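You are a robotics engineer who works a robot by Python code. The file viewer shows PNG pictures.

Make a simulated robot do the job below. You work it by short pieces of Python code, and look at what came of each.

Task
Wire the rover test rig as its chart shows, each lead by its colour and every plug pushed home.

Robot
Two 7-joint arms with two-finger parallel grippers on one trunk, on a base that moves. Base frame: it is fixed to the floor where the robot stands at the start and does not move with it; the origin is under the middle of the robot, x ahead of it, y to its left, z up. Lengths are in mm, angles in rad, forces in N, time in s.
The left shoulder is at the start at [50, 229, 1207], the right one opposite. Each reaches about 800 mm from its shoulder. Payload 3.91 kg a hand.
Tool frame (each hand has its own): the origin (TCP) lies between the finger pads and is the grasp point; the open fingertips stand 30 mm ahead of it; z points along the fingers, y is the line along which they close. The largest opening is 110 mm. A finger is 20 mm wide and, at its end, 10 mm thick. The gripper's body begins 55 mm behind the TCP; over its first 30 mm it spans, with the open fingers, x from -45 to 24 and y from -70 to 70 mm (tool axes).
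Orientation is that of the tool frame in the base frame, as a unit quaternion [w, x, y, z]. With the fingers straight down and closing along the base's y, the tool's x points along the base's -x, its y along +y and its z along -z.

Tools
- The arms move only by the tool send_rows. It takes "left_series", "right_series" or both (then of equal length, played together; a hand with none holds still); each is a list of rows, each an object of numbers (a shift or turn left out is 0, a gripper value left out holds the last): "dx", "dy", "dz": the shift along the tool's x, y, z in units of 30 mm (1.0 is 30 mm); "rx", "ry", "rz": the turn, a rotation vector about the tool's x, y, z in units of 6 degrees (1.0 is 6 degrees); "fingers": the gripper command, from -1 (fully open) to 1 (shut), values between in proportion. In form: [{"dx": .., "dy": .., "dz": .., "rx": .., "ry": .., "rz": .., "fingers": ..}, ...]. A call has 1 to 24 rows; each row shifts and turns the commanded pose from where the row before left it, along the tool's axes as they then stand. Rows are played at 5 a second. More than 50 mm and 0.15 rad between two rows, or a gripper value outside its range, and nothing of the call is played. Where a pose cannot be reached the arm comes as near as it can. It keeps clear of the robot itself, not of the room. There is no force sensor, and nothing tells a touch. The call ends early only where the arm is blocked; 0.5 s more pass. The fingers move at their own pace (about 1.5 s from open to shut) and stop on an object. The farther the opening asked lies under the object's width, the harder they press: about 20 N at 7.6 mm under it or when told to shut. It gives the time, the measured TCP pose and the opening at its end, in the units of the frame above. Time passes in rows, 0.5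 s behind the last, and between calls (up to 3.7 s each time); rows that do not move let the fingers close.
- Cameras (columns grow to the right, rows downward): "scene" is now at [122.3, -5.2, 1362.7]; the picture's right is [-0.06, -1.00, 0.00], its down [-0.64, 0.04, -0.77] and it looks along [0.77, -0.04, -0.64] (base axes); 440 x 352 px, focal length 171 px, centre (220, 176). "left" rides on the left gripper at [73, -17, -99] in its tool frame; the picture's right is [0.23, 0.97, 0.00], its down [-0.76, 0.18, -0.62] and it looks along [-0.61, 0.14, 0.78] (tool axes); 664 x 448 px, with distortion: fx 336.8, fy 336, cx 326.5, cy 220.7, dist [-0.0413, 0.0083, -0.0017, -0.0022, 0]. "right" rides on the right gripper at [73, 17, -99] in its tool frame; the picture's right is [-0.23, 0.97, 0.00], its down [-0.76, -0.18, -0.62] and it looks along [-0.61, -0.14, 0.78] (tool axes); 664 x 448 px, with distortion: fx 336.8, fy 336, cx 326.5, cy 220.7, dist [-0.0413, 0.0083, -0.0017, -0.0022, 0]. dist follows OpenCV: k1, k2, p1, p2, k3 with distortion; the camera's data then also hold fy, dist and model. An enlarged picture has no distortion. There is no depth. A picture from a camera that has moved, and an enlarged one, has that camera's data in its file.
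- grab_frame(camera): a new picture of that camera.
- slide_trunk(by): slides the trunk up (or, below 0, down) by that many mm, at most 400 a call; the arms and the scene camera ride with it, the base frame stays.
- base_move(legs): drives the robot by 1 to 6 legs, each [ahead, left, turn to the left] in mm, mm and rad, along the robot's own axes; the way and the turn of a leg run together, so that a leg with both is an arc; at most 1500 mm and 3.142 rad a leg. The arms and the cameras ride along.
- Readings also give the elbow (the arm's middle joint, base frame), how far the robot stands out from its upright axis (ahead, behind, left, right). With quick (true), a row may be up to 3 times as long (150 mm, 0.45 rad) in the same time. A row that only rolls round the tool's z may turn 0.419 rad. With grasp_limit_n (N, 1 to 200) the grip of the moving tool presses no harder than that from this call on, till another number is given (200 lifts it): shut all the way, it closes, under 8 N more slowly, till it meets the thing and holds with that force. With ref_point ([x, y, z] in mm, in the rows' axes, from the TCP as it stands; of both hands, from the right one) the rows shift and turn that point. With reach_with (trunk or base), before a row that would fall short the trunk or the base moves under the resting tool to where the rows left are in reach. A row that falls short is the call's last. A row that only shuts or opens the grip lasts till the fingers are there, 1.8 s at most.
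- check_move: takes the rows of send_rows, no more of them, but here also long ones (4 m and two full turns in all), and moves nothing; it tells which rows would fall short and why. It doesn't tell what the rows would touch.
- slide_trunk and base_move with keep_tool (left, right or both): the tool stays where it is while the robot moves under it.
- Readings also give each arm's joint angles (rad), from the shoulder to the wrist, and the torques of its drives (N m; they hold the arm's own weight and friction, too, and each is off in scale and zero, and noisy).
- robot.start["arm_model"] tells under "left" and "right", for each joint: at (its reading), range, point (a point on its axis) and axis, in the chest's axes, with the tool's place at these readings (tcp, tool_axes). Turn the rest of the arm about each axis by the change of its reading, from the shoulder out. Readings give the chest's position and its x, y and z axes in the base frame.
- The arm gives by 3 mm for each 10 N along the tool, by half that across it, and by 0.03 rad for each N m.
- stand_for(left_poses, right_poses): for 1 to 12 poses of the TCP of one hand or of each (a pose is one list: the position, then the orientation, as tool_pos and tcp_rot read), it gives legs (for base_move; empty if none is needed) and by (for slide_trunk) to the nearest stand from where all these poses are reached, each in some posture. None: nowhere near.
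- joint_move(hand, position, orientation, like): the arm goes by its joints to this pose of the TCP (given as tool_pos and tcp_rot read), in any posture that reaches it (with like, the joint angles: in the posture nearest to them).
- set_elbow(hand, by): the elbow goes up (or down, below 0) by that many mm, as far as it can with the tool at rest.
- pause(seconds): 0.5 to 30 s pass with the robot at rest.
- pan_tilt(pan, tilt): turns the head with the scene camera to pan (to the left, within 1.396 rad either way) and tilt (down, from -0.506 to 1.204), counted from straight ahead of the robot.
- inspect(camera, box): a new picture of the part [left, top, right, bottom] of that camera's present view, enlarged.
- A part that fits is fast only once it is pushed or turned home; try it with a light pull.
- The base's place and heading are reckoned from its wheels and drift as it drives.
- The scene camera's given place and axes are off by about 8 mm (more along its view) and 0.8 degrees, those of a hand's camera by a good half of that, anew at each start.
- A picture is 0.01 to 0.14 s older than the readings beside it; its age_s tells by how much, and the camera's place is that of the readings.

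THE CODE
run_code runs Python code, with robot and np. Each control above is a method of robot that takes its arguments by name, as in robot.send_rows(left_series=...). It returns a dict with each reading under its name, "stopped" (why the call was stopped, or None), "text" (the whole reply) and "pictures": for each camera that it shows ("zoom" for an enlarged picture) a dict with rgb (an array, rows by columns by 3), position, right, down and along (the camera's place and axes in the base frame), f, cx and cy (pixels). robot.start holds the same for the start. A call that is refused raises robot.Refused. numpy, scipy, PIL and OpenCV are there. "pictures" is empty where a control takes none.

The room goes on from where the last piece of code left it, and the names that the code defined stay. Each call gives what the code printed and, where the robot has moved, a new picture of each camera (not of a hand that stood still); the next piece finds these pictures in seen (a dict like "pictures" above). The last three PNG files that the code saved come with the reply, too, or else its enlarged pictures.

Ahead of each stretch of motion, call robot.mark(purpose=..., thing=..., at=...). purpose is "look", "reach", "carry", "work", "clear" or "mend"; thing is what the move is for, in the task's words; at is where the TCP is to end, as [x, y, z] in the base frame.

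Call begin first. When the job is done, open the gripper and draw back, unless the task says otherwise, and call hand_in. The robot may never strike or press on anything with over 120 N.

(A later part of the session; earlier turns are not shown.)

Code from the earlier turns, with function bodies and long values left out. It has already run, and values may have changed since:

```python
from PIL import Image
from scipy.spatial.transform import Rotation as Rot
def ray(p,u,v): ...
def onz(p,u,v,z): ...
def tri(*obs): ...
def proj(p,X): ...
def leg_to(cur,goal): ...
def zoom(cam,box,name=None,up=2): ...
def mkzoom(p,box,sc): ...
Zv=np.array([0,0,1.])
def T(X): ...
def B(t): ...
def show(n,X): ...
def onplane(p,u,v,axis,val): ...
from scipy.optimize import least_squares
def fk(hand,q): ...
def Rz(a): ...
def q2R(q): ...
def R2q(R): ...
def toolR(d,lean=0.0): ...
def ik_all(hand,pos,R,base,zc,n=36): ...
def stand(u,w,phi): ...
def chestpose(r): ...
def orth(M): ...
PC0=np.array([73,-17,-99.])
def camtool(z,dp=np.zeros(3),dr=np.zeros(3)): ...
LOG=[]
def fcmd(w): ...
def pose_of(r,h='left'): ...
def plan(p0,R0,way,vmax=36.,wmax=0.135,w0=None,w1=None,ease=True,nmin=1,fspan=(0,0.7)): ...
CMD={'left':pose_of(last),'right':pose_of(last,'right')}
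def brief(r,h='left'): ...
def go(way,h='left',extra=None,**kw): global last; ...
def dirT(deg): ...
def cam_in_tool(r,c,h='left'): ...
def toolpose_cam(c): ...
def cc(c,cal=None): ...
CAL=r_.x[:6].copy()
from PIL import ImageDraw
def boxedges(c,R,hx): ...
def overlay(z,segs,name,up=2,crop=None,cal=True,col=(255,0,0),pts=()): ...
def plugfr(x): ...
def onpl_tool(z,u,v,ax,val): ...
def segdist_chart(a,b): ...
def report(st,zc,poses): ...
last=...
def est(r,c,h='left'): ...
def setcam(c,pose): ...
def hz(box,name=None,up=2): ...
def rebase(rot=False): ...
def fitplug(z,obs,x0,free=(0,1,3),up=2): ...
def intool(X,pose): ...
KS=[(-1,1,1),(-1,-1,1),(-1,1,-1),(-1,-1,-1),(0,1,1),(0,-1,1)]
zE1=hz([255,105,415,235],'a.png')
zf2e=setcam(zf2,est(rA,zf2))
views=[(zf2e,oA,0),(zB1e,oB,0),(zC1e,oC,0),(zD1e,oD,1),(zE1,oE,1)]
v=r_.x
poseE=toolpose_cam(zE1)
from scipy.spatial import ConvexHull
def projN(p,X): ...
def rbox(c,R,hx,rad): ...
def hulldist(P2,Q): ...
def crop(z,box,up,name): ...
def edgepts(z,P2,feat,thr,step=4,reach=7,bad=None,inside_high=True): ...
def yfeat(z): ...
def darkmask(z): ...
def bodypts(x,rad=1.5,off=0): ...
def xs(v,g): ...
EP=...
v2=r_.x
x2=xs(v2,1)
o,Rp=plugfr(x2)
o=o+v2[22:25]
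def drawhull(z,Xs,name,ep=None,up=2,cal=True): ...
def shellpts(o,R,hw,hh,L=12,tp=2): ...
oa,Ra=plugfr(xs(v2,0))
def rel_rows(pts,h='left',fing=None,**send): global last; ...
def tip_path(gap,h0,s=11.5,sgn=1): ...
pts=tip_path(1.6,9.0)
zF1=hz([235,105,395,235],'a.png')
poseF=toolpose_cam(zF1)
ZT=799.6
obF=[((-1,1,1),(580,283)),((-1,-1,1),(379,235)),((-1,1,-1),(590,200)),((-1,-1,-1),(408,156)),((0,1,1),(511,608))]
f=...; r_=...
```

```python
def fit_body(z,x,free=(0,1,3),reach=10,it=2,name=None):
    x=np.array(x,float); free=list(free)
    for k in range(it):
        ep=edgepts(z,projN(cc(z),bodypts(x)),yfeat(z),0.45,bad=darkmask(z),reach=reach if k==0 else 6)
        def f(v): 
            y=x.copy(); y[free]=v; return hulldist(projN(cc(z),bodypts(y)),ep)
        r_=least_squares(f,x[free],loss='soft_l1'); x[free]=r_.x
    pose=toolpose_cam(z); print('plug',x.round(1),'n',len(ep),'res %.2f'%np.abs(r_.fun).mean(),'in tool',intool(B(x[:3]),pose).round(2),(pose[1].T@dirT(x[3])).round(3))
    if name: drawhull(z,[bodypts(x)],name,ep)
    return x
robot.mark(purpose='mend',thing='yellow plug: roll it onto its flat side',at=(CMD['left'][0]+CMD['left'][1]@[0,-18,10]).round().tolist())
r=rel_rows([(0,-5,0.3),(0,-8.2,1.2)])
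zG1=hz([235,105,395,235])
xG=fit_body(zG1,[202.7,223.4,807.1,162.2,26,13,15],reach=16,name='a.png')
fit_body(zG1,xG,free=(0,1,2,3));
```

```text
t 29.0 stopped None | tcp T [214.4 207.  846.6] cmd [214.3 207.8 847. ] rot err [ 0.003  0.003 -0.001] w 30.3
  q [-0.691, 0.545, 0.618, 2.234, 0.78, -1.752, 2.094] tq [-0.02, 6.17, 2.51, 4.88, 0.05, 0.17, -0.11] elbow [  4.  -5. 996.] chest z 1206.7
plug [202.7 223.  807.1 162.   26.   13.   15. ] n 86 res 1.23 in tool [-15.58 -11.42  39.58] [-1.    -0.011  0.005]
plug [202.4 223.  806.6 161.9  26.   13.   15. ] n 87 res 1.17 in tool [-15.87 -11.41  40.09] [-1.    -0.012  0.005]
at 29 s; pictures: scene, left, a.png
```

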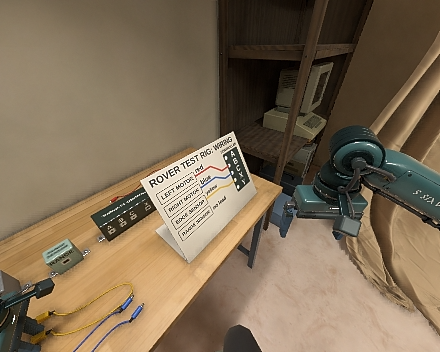

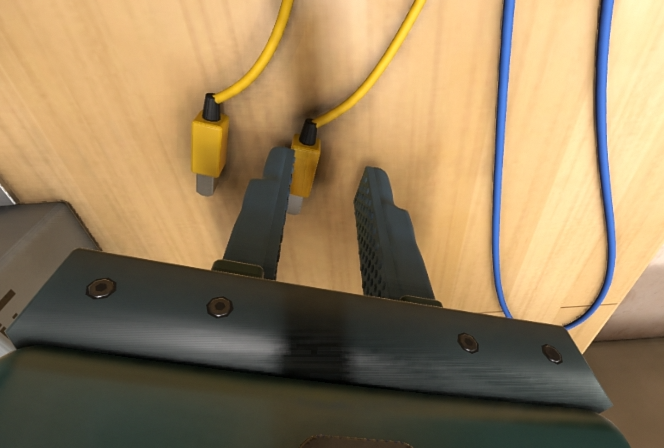

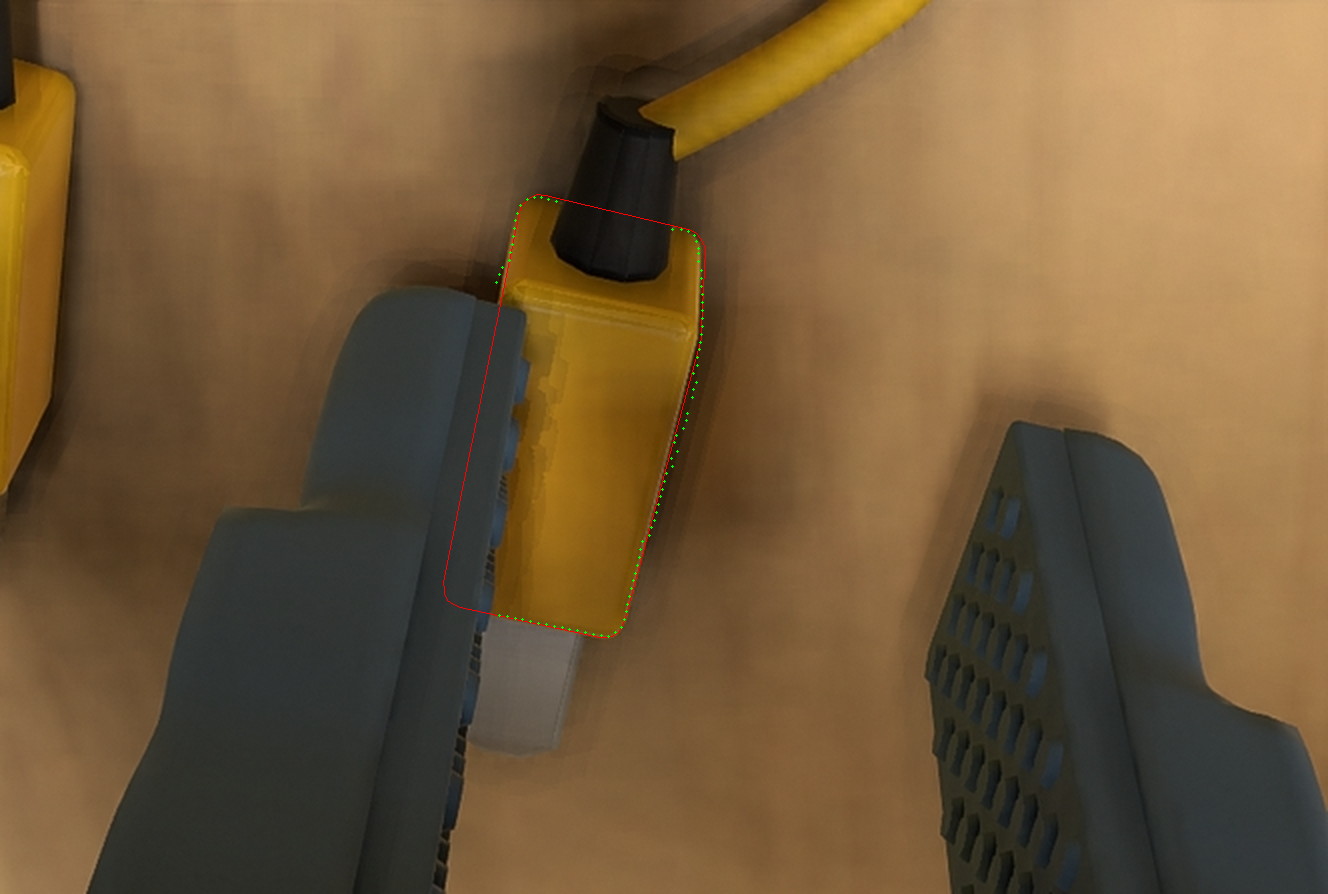

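```python
def edge_roll(e_fix,gap,sgn=-1,press=2.0):
    z0=gap+press; y0=e_fix
    return [(0,sgn*y0,z0-1),(0,sgn*y0,z0),(0,sgn*(y0+2.6),z0-0.1),(0,sgn*(y0+5.3),z0+0.2),(0,sgn*(y0+7.8),z0+1.0),(0,sgn*(y0+9.3),z0+3),(0,sgn*(y0+10),z0+5.5)]
r=rel_rows(edge_roll(0.3,2.3))
zH1=hz([235,105,395,235],'a.png')
```

```text
t 30.7 stopped None | tcp T [217.9 216.6 837.7] cmd [217.4 217.6 837.2] rot err [0.003 0.003 0.001] w 30.3
  q [-0.66, 0.557, 0.588, 2.183, 0.766, -1.733, 2.086] tq [0.45, 6.67, 2.98, 5.12, 0.15, 0.08, -0.14] elbow [ 10.   5. 994.] chest z 1206.7
at 31 s; pictures: scene, left, a.png
```

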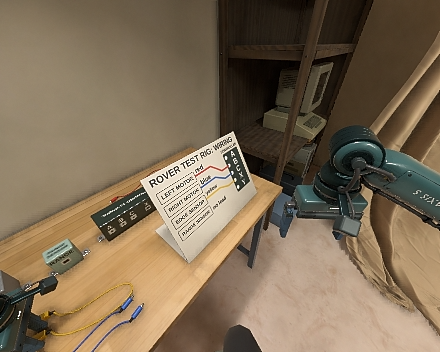

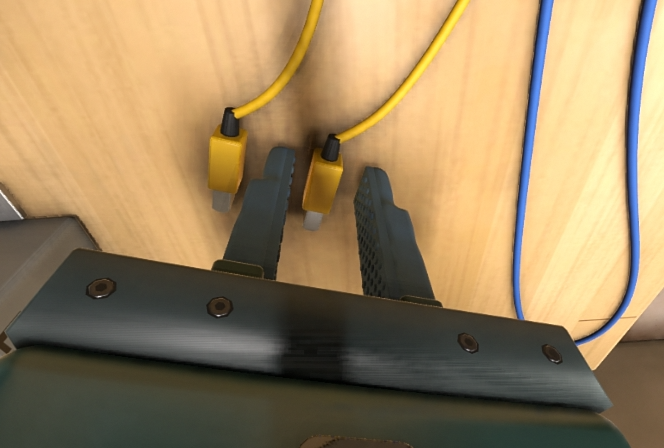

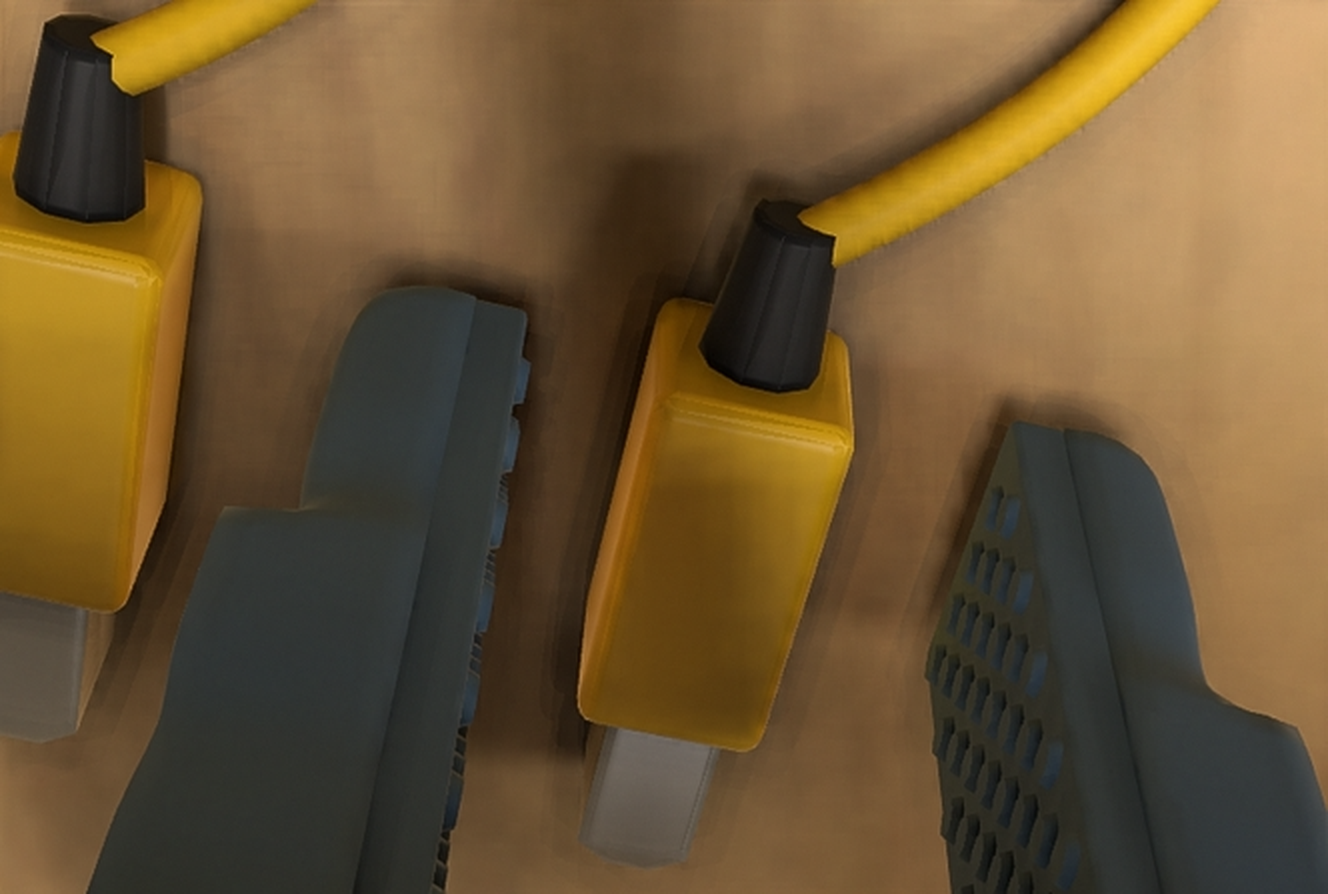

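```python
rH=last
xH=fit_body(zH1,xG,reach=10); fit_body(zH1,xH,free=(0,1,2,3))
zs=zoom('scene',[20,300,70,340],'a.png',2)
zH2=hz([255,135,395,230],'b.png')
# how the two plugs lie relative to each other in E, F, G, H
for z in (zE1,zH1): print(T(onz(cc(z),*( (561/2,185/2) if z is zE1 else (782/2,212/2)),807)).round(1))
```

```text
plug [202.6 223.1 807.1 162.3  26.   13.   15. ] n 118 res 0.84 in tool [-15.83  -1.41  29.95] [-1.    -0.007  0.005]
plug [203.3 223.  808.1 162.7  26.   13.   15. ] n 121 res 0.79 in tool [-15.19  -1.48  28.97] [-1.    -0.     0.005]
[239.2 215.6 807. ]
[237.1 213.1 807. ]
at 31 s; pictures: a.png, b.png
```

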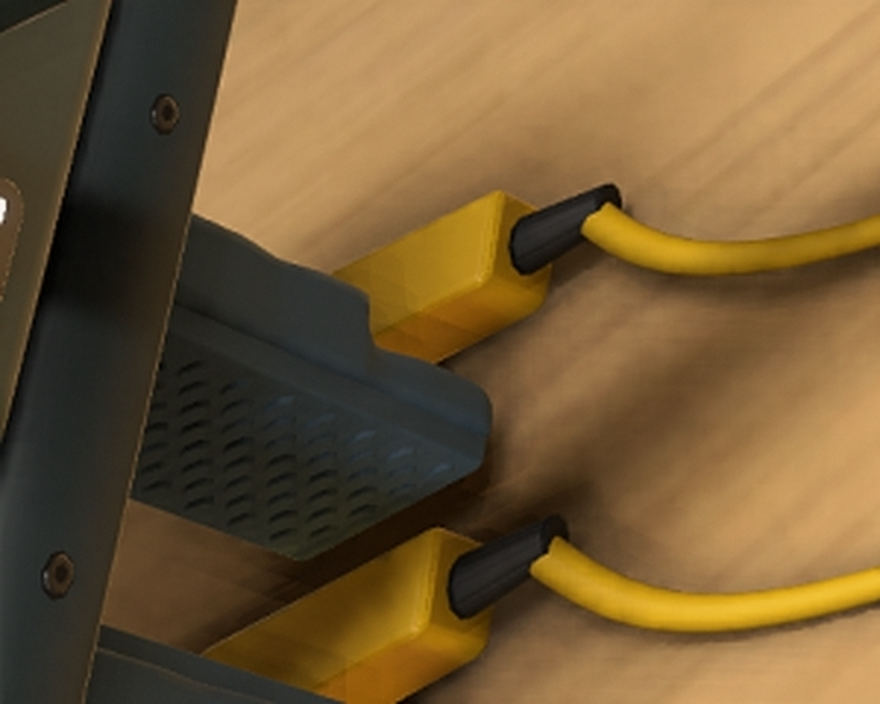

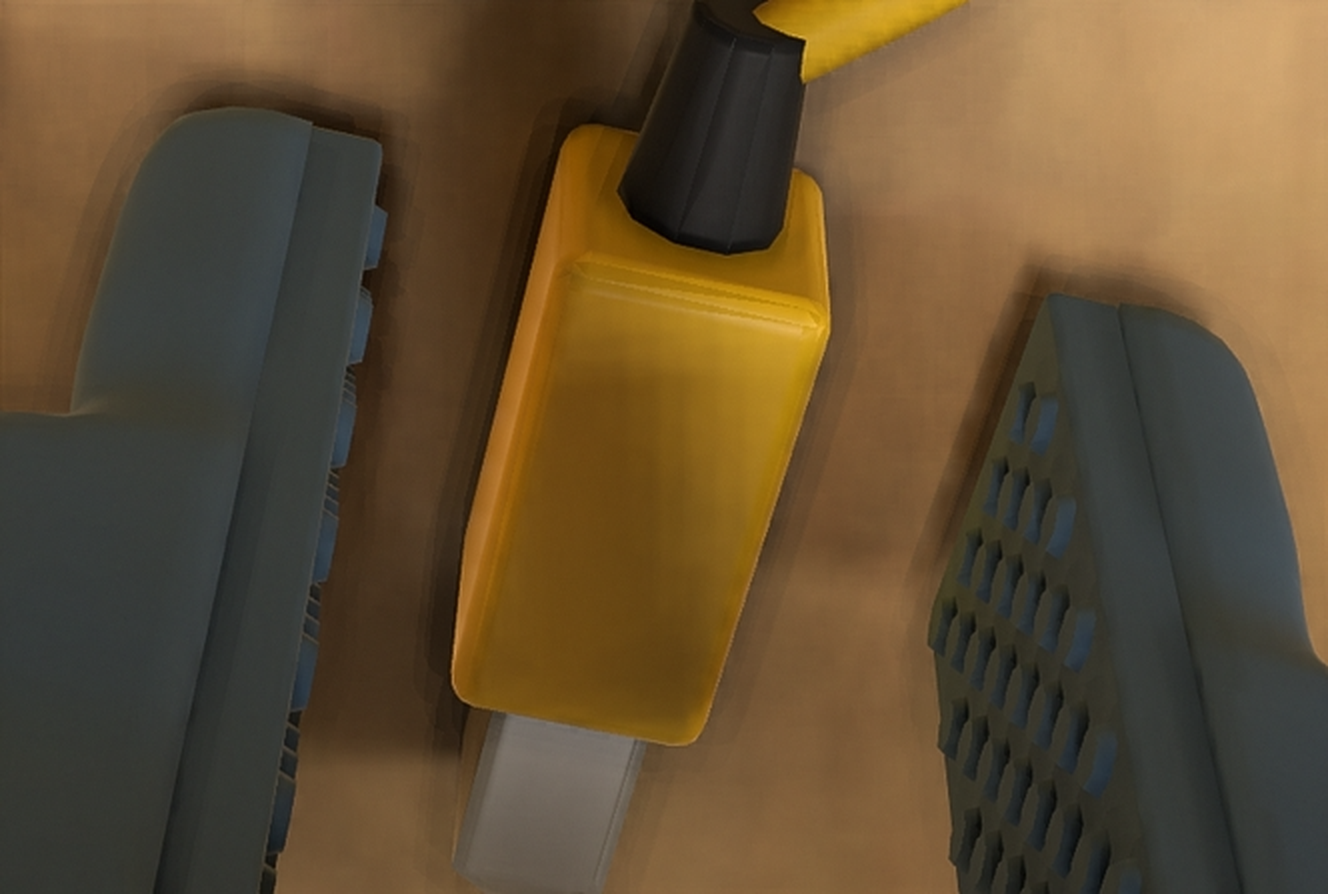

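```python
poseH=toolpose_cam(zH1); pH,RH=poseH
def shiftcam(z,d): q=dict(z); q['position']=np.array(z['position'])+d; return q
ft=[(pH+RH@[9.8,-15.95,30],(488/2,463/2)),(pH+RH@[-9.8,-15.95,30],(298/2,562/2))]
def f(v): 
    d=v[0]*zs['right']+v[1]*zs['down']; return np.concatenate([proj(shiftcam(zs,d),X)-uv for X,uv in ft])
r_=least_squares(f,[0,0]); print(r_.x,r_.fun); zs2=shiftcam(zs,r_.x[0]*zs['right']+r_.x[1]*zs['down'])
ep=edgepts(zs,projN(zs2,bodypts(xH)),yfeat(zs),0.45,bad=darkmask(zs),reach=16)
o,Rp=plugfr(xH); rd=o-Rp[:,0]*13-cc(zH1)['position']; rd/=np.linalg.norm(rd)
def f(v): return hulldist(projN(zs2,bodypts(xH,off=rd*v[0])),ep)
r_=least_squares(f,[0.],loss='soft_l1'); print('along hand ray',r_.x,'dz',(rd*r_.x[0]).round(2),np.abs(r_.fun).mean())
drawhull(zs2,[bodypts(xH,off=rd*r_.x[0]),bodypts(xH)],'a.png',ep,cal=False)
```

```text
[ 3.57091719 -4.50814952] [-3.15623617  1.10417735  3.09640015 -1.08325461]
along hand ray [-5.11150886] dz [ 2.48 -1.09  4.33] 6.4895037427725155
at 31 s; pictures: a.png
```

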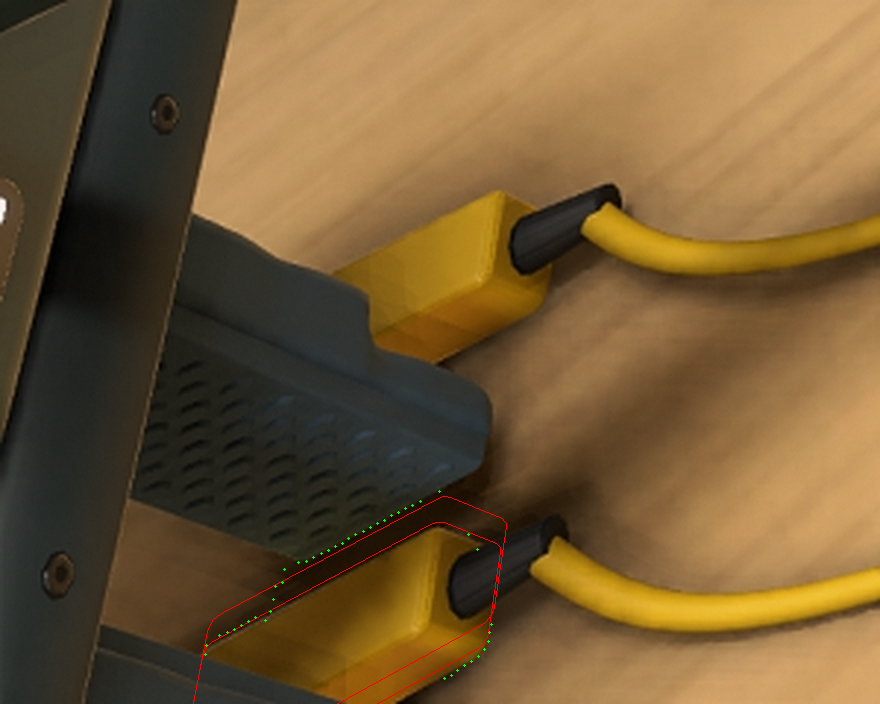

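```python
# plug's -y edge at -7.85, top at tool z 22.45 ; pad at -15.15
dy=(-7.85+3.2)-(-15.15)
r=rel_rows([(0,0.5,-7),(0,3,-11),(0,dy,-11),(0,dy,-7.5),(0,dy,-4.0)])
zI1=hz([235,105,395,235])
xI=fit_body(zI1,xH,reach=12,name='a.png'); fit_body(zI1,xH,free=(0,1,2,3))
# plug's depth from its place along the axis (it has not moved along it)
for z in (zG1,zH1,zI1):
    for dz in (0,):
        pose=toolpose_cam(z); x=fit_body(z,xH); P=intool(B(x[:3]),pose); c=PC0+CAL[:3]
        print('   z if x=-15.7:',(c+(P-c)*(-15.7-c[0])/(P[0]-c[0])).round(2))
```

```text
t 32.0 stopped None | tcp T [213.5 207.6 843.7] cmd [214.3 207.6 841.2] rot err [ 0.005 -0.004 -0.001] w 30.3
  q [-0.691, 0.534, 0.616, 2.231, 0.771, -1.742, 2.086] tq [-1.47, 4.53, 2.0, 3.35, -0.24, -0.02, -0.12] elbow [  7.  -9. 994.] chest z 1208.0
plug [203.2 223.7 807.1 161.5  26.   13.   15. ] n 77 res 0.95 in tool [-15.3  -11.59  37.18] [-1.    -0.018  0.001]
plug [202.5 223.8 805.9 161.6  26.   13.   15. ] n 74 res 0.77 in tool [-16.02 -11.48  38.34] [-1.    -0.017  0.001]
plug [202.7 223.  807.1 162.   26.   13.   15. ] n 85 res 1.20 in tool [-15.57 -11.44  39.58] [-1.    -0.011  0.005]
   z if x=-15.7: [-15.7  -11.43  39.78]
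plug [202.6 223.1 807.1 162.2  26.   13.   15. ] n 118 res 0.85 in tool [-15.84  -1.42  29.95] [-1.    -0.008  0.005]
   z if x=-15.7: [-15.7   -1.44  29.75]
plug [203.2 223.7 807.1 161.5  26.   13.   15. ] n 77 res 0.97 in tool [-15.3  -11.61  37.18] [-1.    -0.019  0.001]
   z if x=-15.7: [-15.7  -11.58  37.78]
at 32 s; pictures: scene, left, a.png
```

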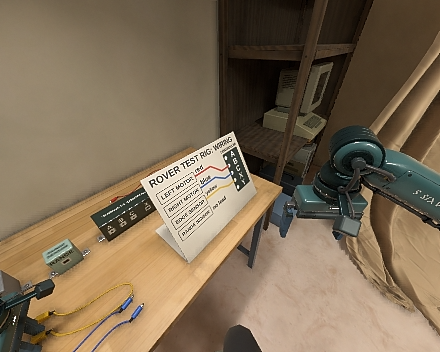

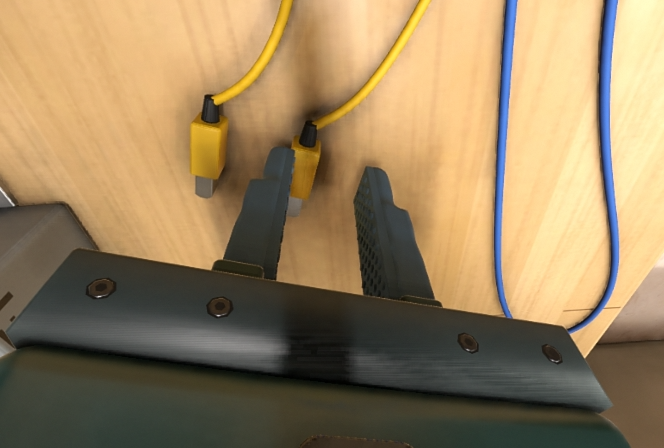

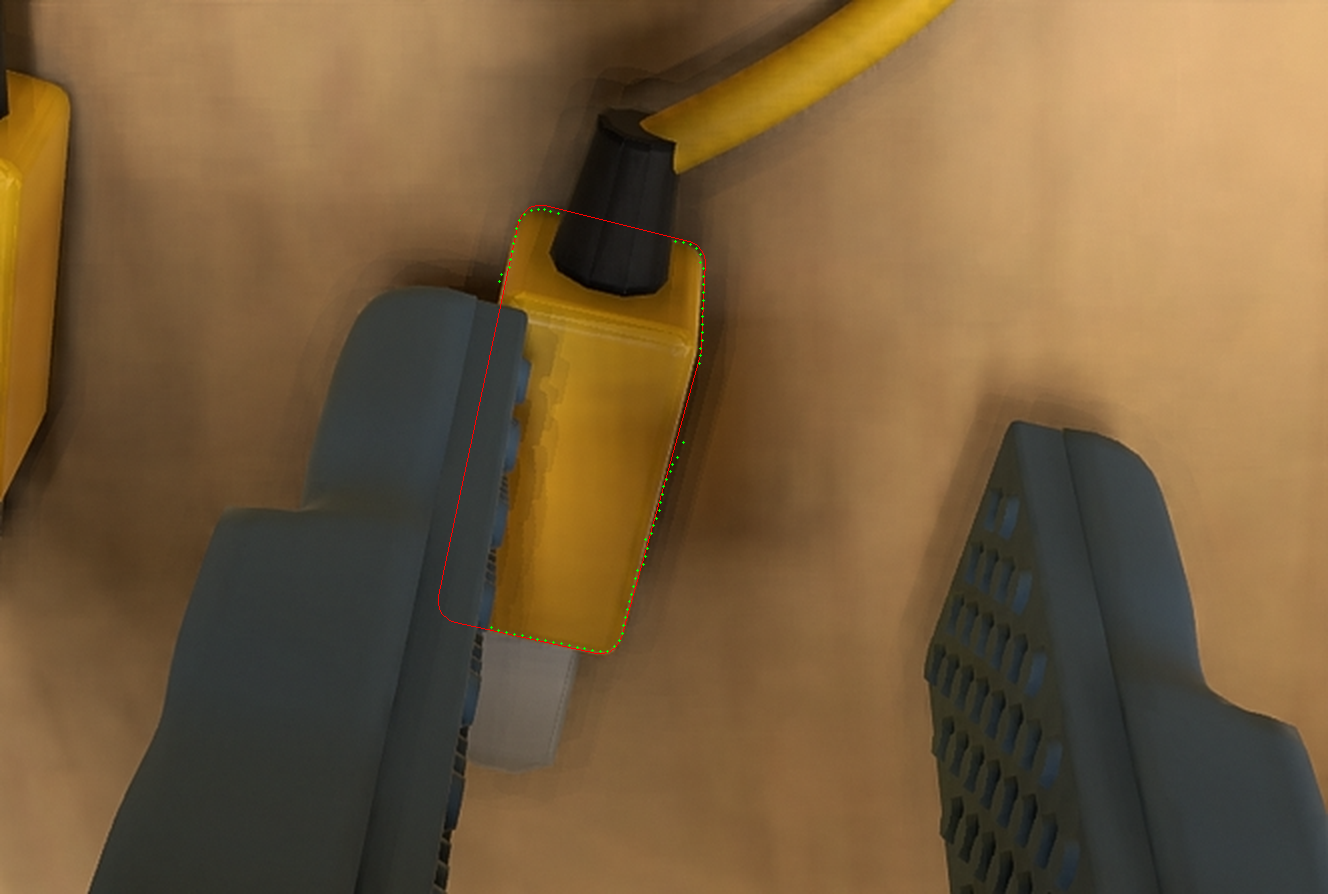

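```python
r=rel_rows([(0,-1.5,0),(0,-3.2,0),(0,-5,0.2)])
zJ1=hz([235,105,395,235],'a.png')
zoom('scene',[20,300,70,340],'b.png',2);
```

```text
t 32.9 stopped None | tcp T [215.3 213.6 842.7] cmd [215.7 212.3 841. ] rot err [ 0.009 -0.005 -0.001] w 31.2
  q [-0.675, 0.545, 0.613, 2.213, 0.771, -1.74, 2.082] tq [-1.73, 4.7, 1.05, 3.04, -0.02, -0.56, -0.07] elbow [  9.  -4. 994.] chest z 1207.8
at 33 s; pictures: scene, left, a.png, b.png
```

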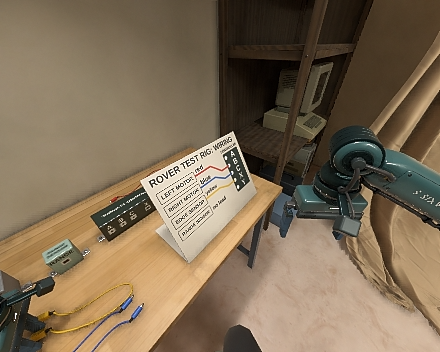

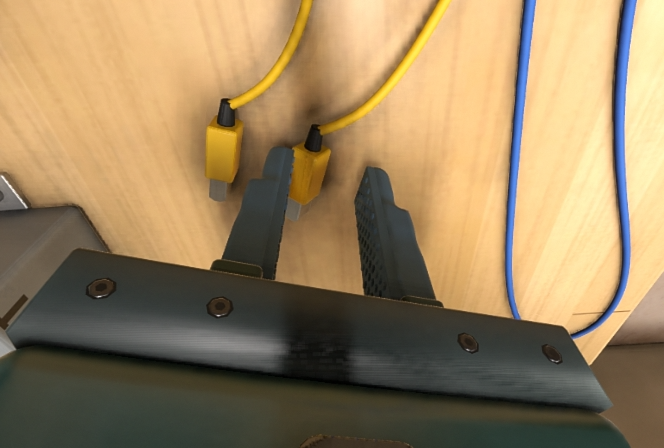

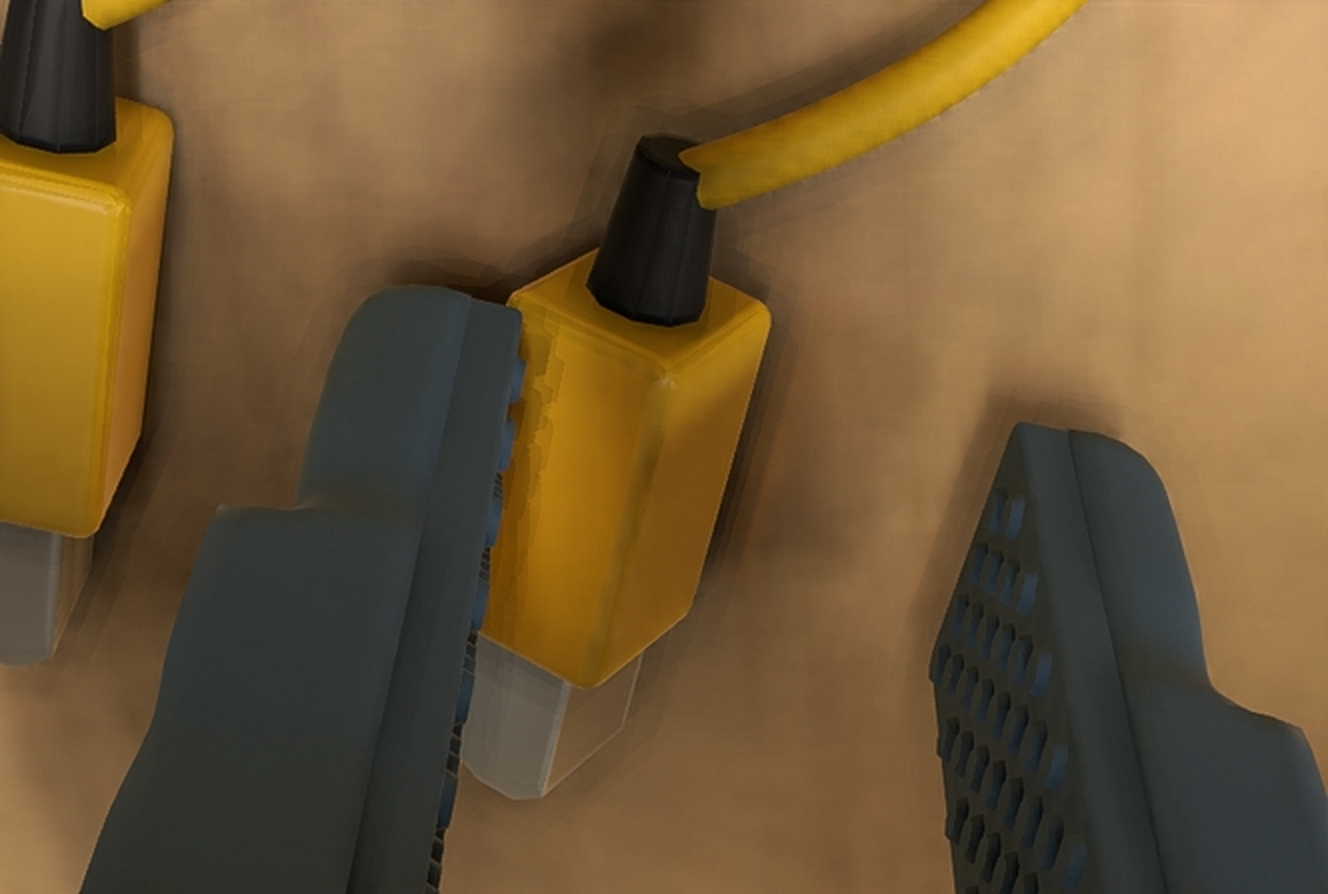

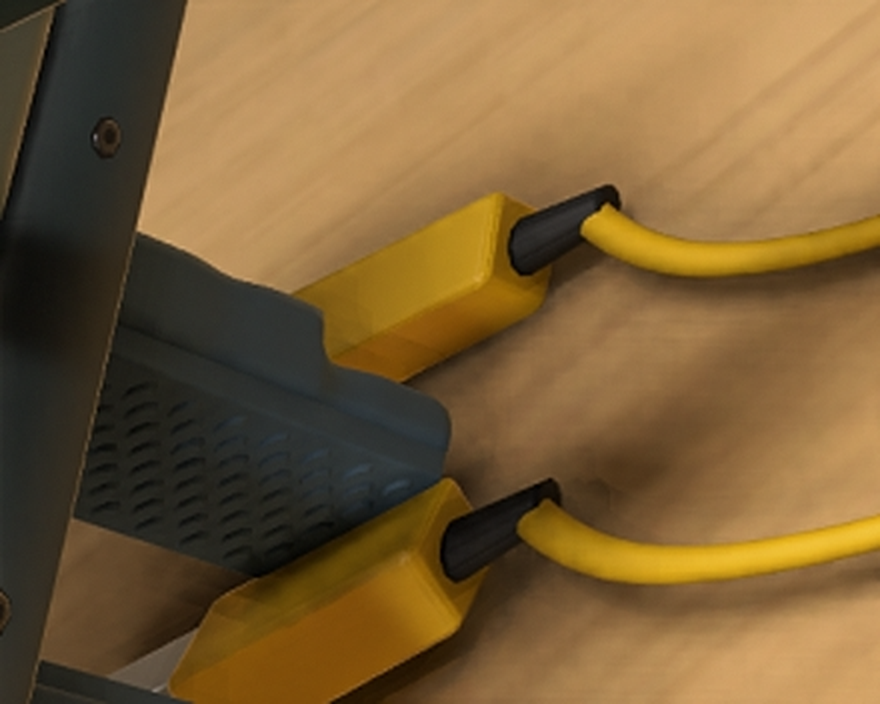

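```python
r=rel_rows([(0,-1.2,1.5),(0,-2.5,3.2),(0,-3.8,5),(0,-4.6,6.5)])
zK1=hz([235,105,395,235],'a.png')
```

```text
t 33.9 stopped None | tcp T [216.1 217.1 834.9] cmd [217.1 216.7 834.5] rot err [ 0.     0.    -0.001] w 30.1
  q [-0.663, 0.546, 0.595, 2.18, 0.764, -1.726, 2.072] tq [0.56, 6.67, 2.39, 4.78, 0.14, 0.02, -0.08] elbow [ 11.  -2. 993.] chest z 1207.8
at 34 s; pictures: scene, left, a.png
```

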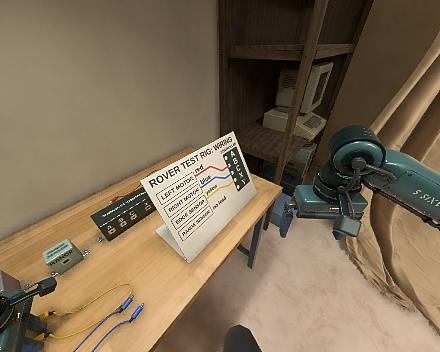

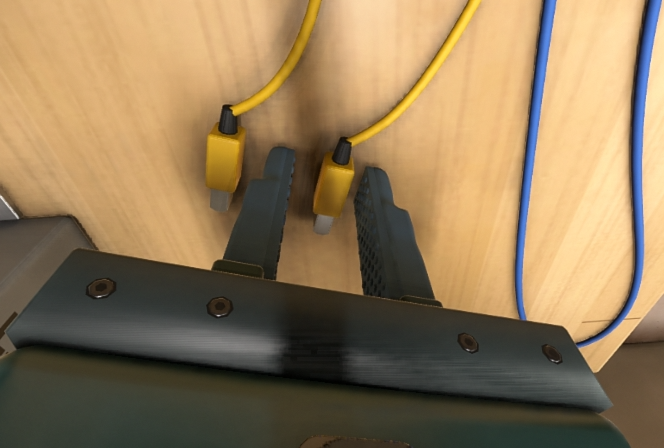

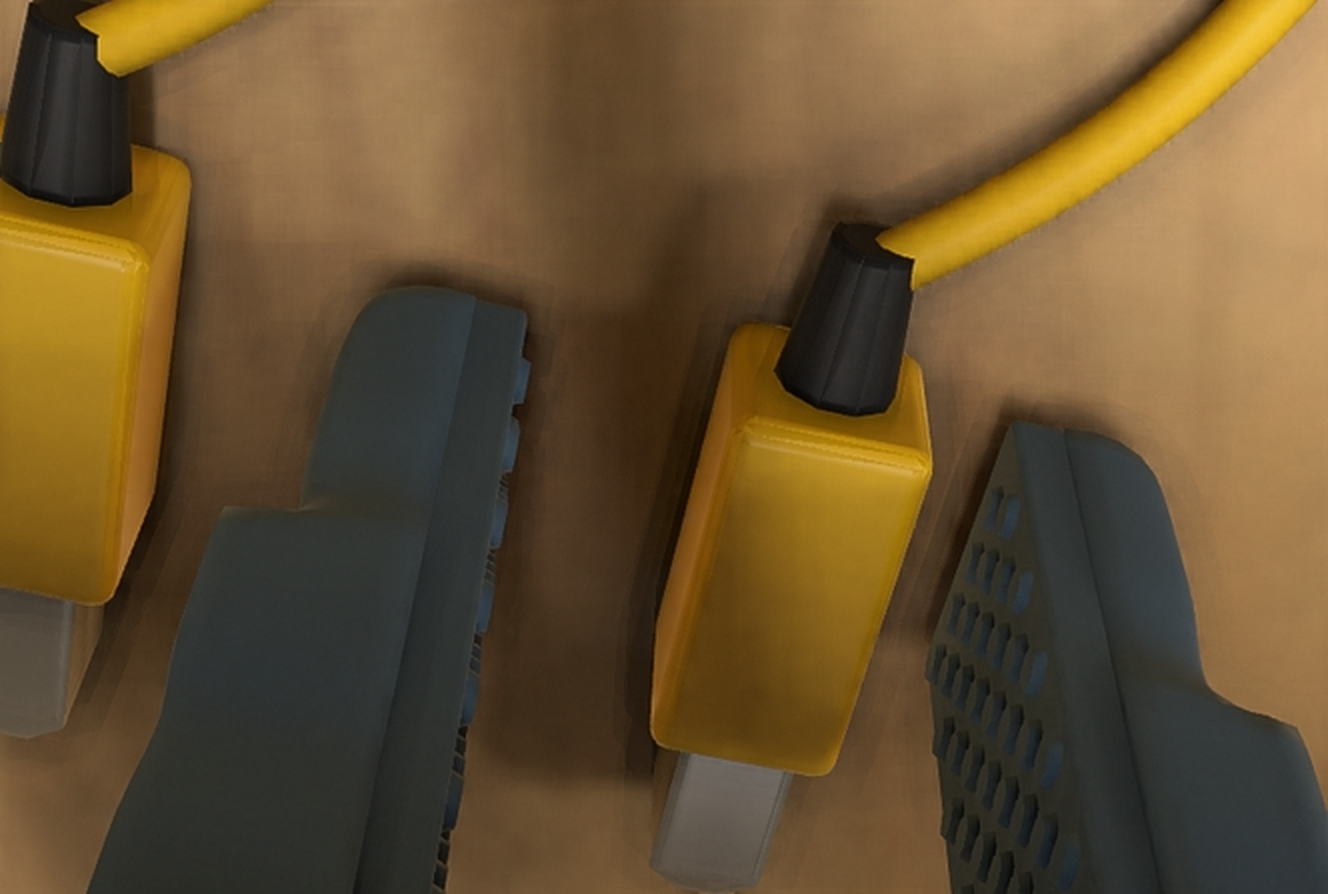

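```python
xK=xH.copy(); xK[:2]+=[-1.5,-5]
xK=fit_body(zK1,xK,reach=16)
P=intool(B(xK[:3]),toolpose_cam(zK1)); a=toolpose_cam(zK1)[1].T@dirT(xK[3]); yc=P[1]+a[1]*P[0]*(-1/a[0]); print('centre y at finger',yc)
top=30-(834.6-30-(ZT+15)); top=P[2]-7.5; print(top)
dy=(yc-6.5+5.5)+15.15; zc=top-30   # zc: tool-z shift that just touches the top
def roll_arc(th,e=5.5): th=np.radians(th); return 15*np.sin(th)+e*(1-np.cos(th)), 15-(15*np.cos(th)+e*np.sin(th))
pts=[(0,1,zc+2),(0,4,zc-3),(0,dy-2,zc-3),(0,dy,zc-1.5),(0,dy,zc+1.5),(0,dy,zc+3)]
for th in (12,25,38,50):
    a_,b_=roll_arc(th); pts.append((0,dy-a_,zc+3+b_))
print(np.round(pts,1))
r=rel_rows(pts)
zL1=hz([235,105,395,235],'a.png')
```

```text
plug [199.7 218.2 807.1 162.5  26.   13.   15. ] n 119 res 0.84 in tool [-15.52   3.67  28.15] [-1.    -0.001  0.   ]
centre y at finger 3.6888598159813646
20.652956258058346
[[  0.    1.   -7.3]
 [  0.    4.  -12.3]
 [  0.   15.8 -12.3]
 [  0.   17.8 -10.8]
 [  0.   17.8  -7.8]
 [  0.   17.8  -6.3]
 [  0.   14.6  -7.2]
 [  0.   11.   -7.3]
 [  0.    7.4  -6.6]
 [  0.    4.4  -5.2]]
t 36.2 stopped None | tcp T [215.2 211.4 840.1] cmd [215.8 212.5 839.7] rot err [ 0.     0.    -0.001] w 30.1
  q [-0.679, 0.545, 0.604, 2.204, 0.771, -1.731, 2.084] tq [0.62, 6.68, 2.49, 4.75, 0.11, -0.01, -0.12] elbow [  8.  -3. 996.] chest z 1207.6
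at 36 s; pictures: scene, left, a.png
```

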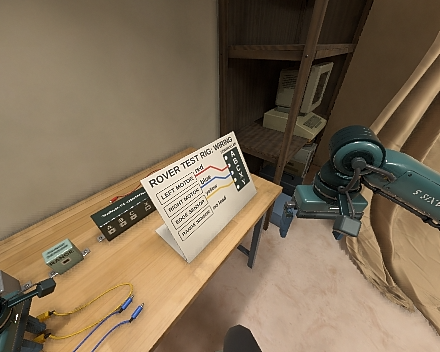

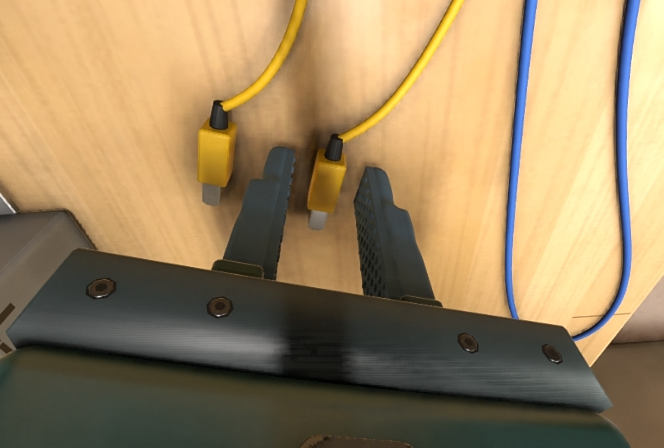

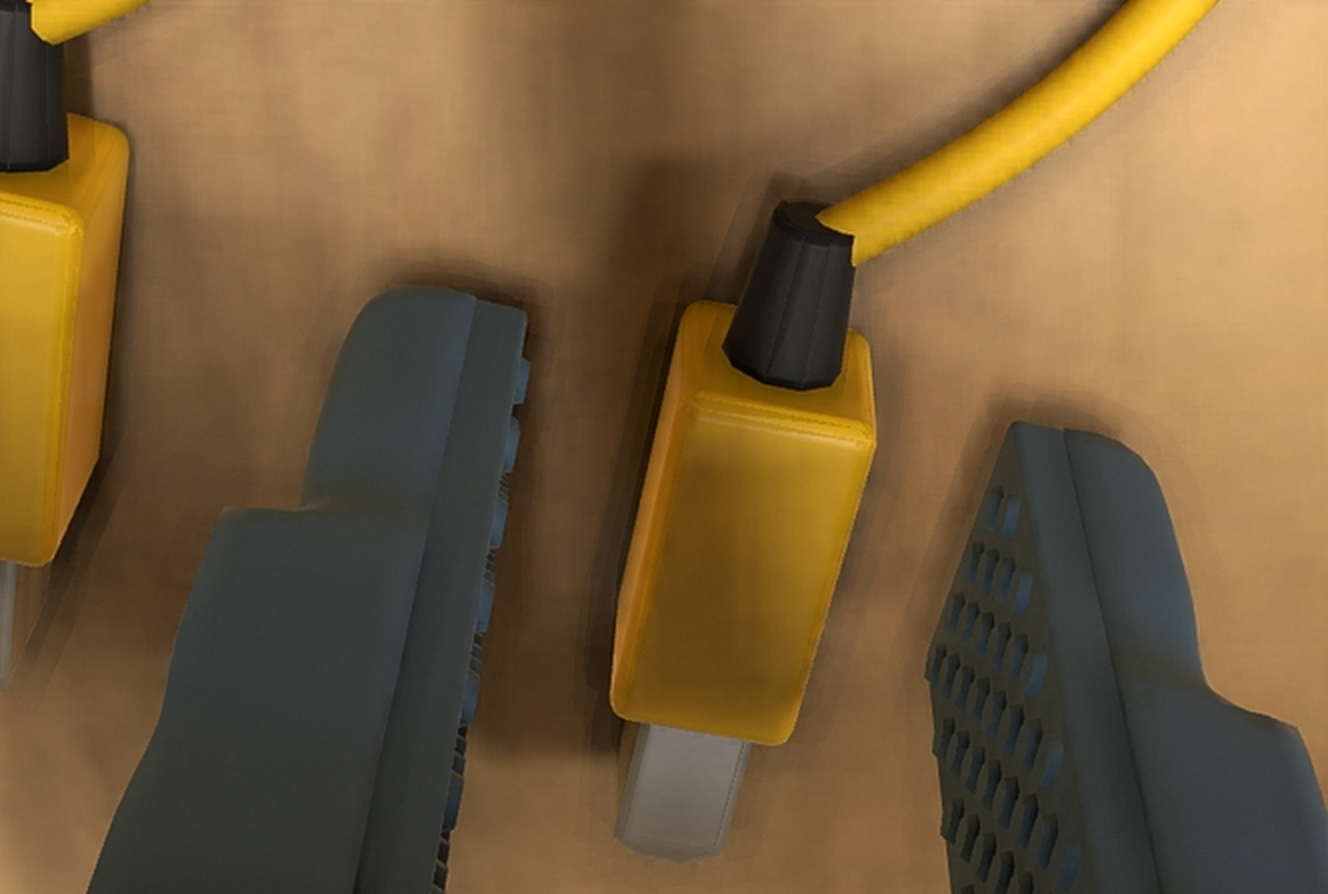

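```python
xL=fit_body(zL1,xK,reach=12)
def bodypts6(c,yaw,roll,pitch=0,dims=(26,13,15),rad=1.6):
    a=dirT(yaw); R=np.column_stack([a,np.cross(Zv,a),Zv])@Rot.from_euler('yx',[pitch,roll],degrees=True).as_matrix()
    return rbox(B(c)-R[:,0]*dims[0]/2,R,np.array(dims)/2,rad),R
pj=np.array([(507,299),(550,273),(595,250),(715,278),(760,300),(771,315),(750,400),(720,505),(692,610),(645,652),(598,686),(580,687),(540,665),(485,634)])/2
def f(v): return hulldist(projN(cc(zJ1),bodypts6(v[:3],v[3],v[4])[0]),pj)
for r0 in (25,-25,50):
    r_=least_squares(f,[202.7,223,809,162,r0]); print(r_.x.round(1),r_.fun.round(1),intool(B(r_.x[:3]),toolpose_cam(zJ1)).round(1))
def f(v):
    th=np.radians(abs(v[3])); h=(7.5-1.6)*np.cos(th)+(6.5-1.6)*np.sin(th)+1.6
    return hulldist(projN(cc(zJ1),bodypts6([v[0],v[1],ZT+h],v[2],v[3])[0]),pj)
r_=least_squares(f,[202.7,223,162,25]); print(r_.x.round(1),r_.fun.round(1)); print(T(toolpose_cam(zJ1)[0]).round(1),T(toolpose_cam(zI1)[0]).round(1))
```

```text
plug [198.3 215.6 807.1 169.8  26.   13.   15. ] n 87 res 1.75 in tool [-17.04   1.39  32.98] [-0.992  0.125 -0.001]
[204.1 227.3 808.7 162.9  28.3] [ 0.4 -0.1 -0.4 -0.   0.1  0.6 -0.2 -1.  -0.   0.9 -0.1  0.3 -0.1 -0.6] [-15.7  -8.6  34.8]
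[204.7 228.1 809.5 159.5 -67.1] [ 1.7 -3.4 -6.2  4.2  4.2  0.4 -4.5 -1.5  2.4 -3.  -1.7  2.6  2.1  1.1] [-15.4  -9.6  34. ]
[204.1 227.3 808.7 162.9  28.3] [ 0.4 -0.1 -0.4 -0.   0.1  0.6 -0.2 -1.  -0.   0.9 -0.1  0.3 -0.1 -0.6] [-15.7  -8.6  34.8]
[204.1 227.3 162.9  28.3] [ 0.4 -0.1 -0.5 -0.1  0.1  0.5 -0.2 -1.  -0.   0.9 -0.1  0.3 -0.1 -0.6]
[216.4 214.  843.4] [214.3 207.8 844.2]
at 36 s; pictures: none, as the robot has not moved
```

```python
xL=xK.copy(); xL[1]-=0.6; xL=fit_body(zL1,xL,reach=7)
poseL=toolpose_cam(zL1); P=intool(B(xL[:3]),poseL); c=PC0+CAL[:3]; print('z if x=-15.6',(c+(P-c)*(-15.6-c[0])/(P[0]-c[0])).round(2))
def roll_poses(p,R,piv,ths,lifts):
    """turn about the tool's x through piv (tool coords), the hand leaning towards +y"""
    out=[]
    for th,l in zip(np.radians(ths),lifts):
        Rr=Rot.from_rotvec([th,0,0]).as_matrix()
        out.append((p+R@(piv-Rr@piv+np.array([0,1.6*th,-l])),R@Rr))
    return out
def pose_rows(poses,p,R):
    rows=[]
    for pn,Rn in poses:
        row=dict(zip(('dx','dy','dz'),(R.T@(pn-p)/30).tolist())); row.update(zip(('rx','ry','rz'),(np.degrees(Rot.from_matrix(R.T@Rn).as_rotvec())/6).tolist())); rows.append(row); p,R=pn,Rn
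    return rows
def play(poses,fing=None,h='left',**send):
    global last
    rows=pose_rows(poses,*CMD[h])
    if fing is not None:
        for row,f_ in zip(rows,fing):
            if f_ is not None: row['fingers']=f_
    r=robot.send_rows(**{h+'_series':rows},**send); CMD[h]=poses[-1]; last=r; LOG.append(r); brief(r,h)
    if r['stopped']: print(r['text'])
    return r
piv=np.array([0,4.9,30+9.5-1.6])
ps=roll_poses(*CMD['left'],piv,[5,13,21,29,37,43,46],[1,1.5,1.5,1.5,1.5,1,0.3])
print([T(p_+R_@[0,0,-190]).round() for p_,R_ in ps[-1:]],robot.check_move(left_series=pose_rows(ps,*CMD['left']))['text'])
```

```text
plug [198.3 215.6 807.1 169.9  26.   13.   15. ] n 88 res 1.75 in tool [-17.04   1.45  32.98] [-0.992  0.126 -0.001]
z if x=-15.6 [-15.6    1.15  30.92]
[array([166.,  53., 964.])] every row is in reach
at 36 s; pictures: scene
```

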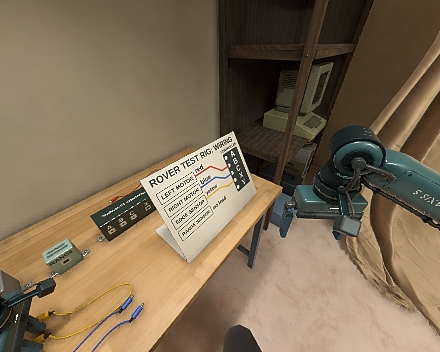

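```python
def yfeat(z):
    a=z['rgb'].astype(float); return (a[...,1]-a[...,2])/(a[...,1]+a[...,2]+22)+0.07
xL=fitplug(zL1,list(zip(KS,[(877,432),(690,392),(870,337),(688,296),(790,748),(611,712)])),xK)
xL=fit_body(zL1,xL,reach=6,name='a.png'); fit_body(zL1,xL,free=(0,1,2,3),reach=5)
print(T(poseL[0]).round(1))
```

```text
[198.2 215.7 807.1 163.8  26.   13.   15. ] res [ 3.7  1.8 -3.8  1.4  2.6 -5.6  0.2 -4.5 -0.4  3.6 -2.3  4.9]
plug [198.2 215.9 807.1 163.8  26.   13.   15. ] n 118 res 0.80 in tool [-17.19   1.17  32.98] [-1.     0.02  -0.001]
plug [198.8 215.8 808.  164.1  26.   13.   15. ] n 123 res 0.90 in tool [-16.61   1.07  32.09] [-1.     0.025 -0.001]
[214.9 211.8 840.1]
at 36 s; pictures: a.png
```

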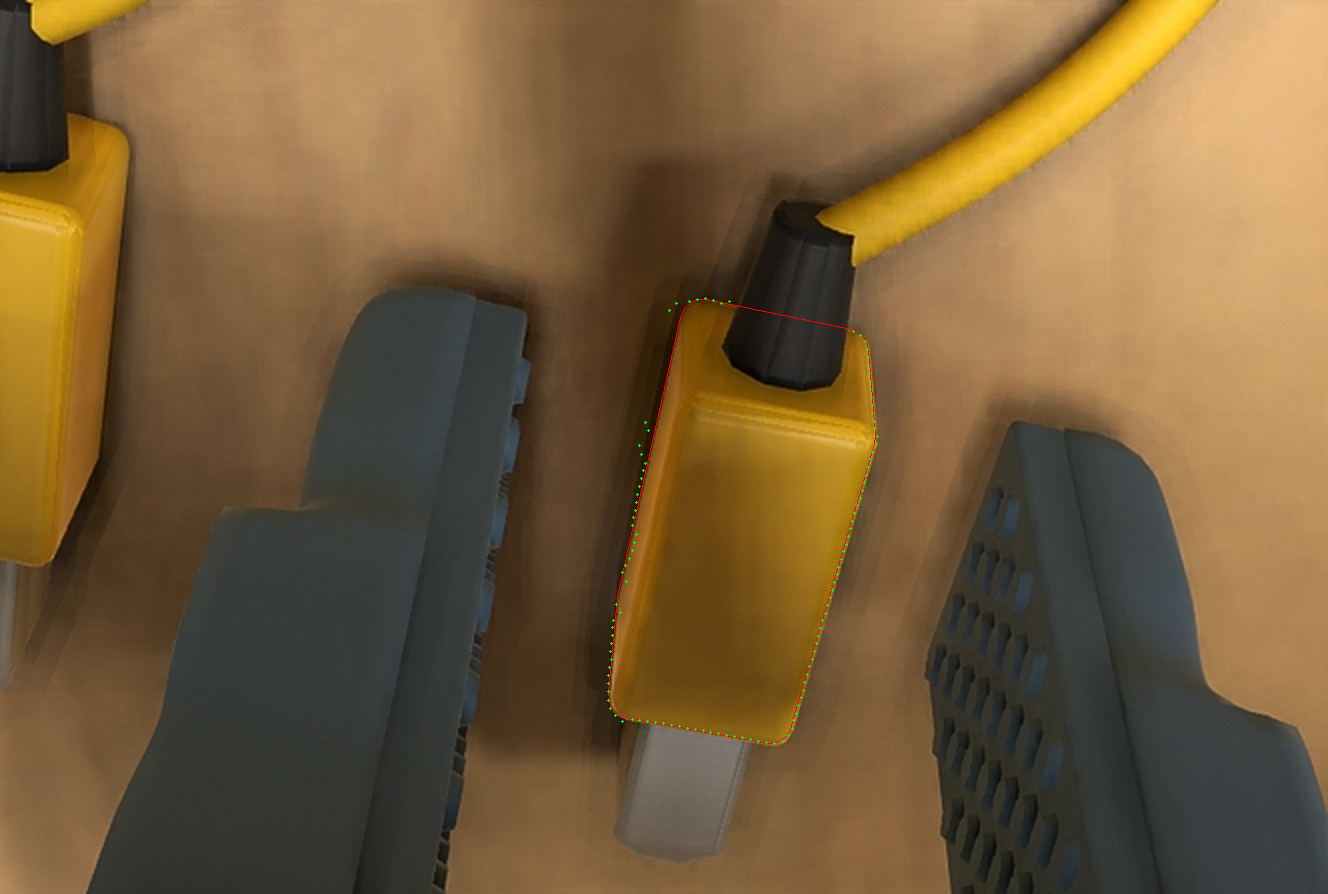

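```python
r=rel_rows([(0,0.8,0.8),(0,0.8,0.8)],fing=[fcmd(18),1.0],grasp_limit_n=10)
pG,RG=CMD['left']
zM0=hz([235,105,395,235],'b.png')
if 9<r['left_gripper_width']<14.5:
    ps=roll_poses(pG,RG,piv,[5,13,21,29,37,43,46],[1,1.5,1.5,1.5,1.5,1,0.3])
    r=play(ps)
    zM1=hz([235,105,395,235],'a.png')
```

```text
t 37.5 stopped None | tcp T [215.2 210.3 838.6] cmd [215.6 211.8 838.9] rot err [ 0.     0.    -0.001] w 12.3
  q [-0.679, 0.545, 0.6, 2.204, 0.77, -1.731, 2.084] tq [0.27, 5.89, 2.32, 5.4, 0.07, 0.07, -0.1] elbow [  8.  -3. 996.] chest z 1207.7
t 39.3 stopped None | tcp T [205.9 181.3 832.9] cmd [206.6 183.1 831.2] rot err [ 0.011 -0.001  0.002] w 12.2
  q [-1.028, -0.07, 0.522, 2.363, 0.176, -0.613, 1.888] tq [-4.33, 0.37, -0.48, 5.35, 0.37, 0.09, -0.05] elbow [  36. -210. 1032.] chest z 1206.9
at 39 s; pictures: scene, left, b.png, a.png
```

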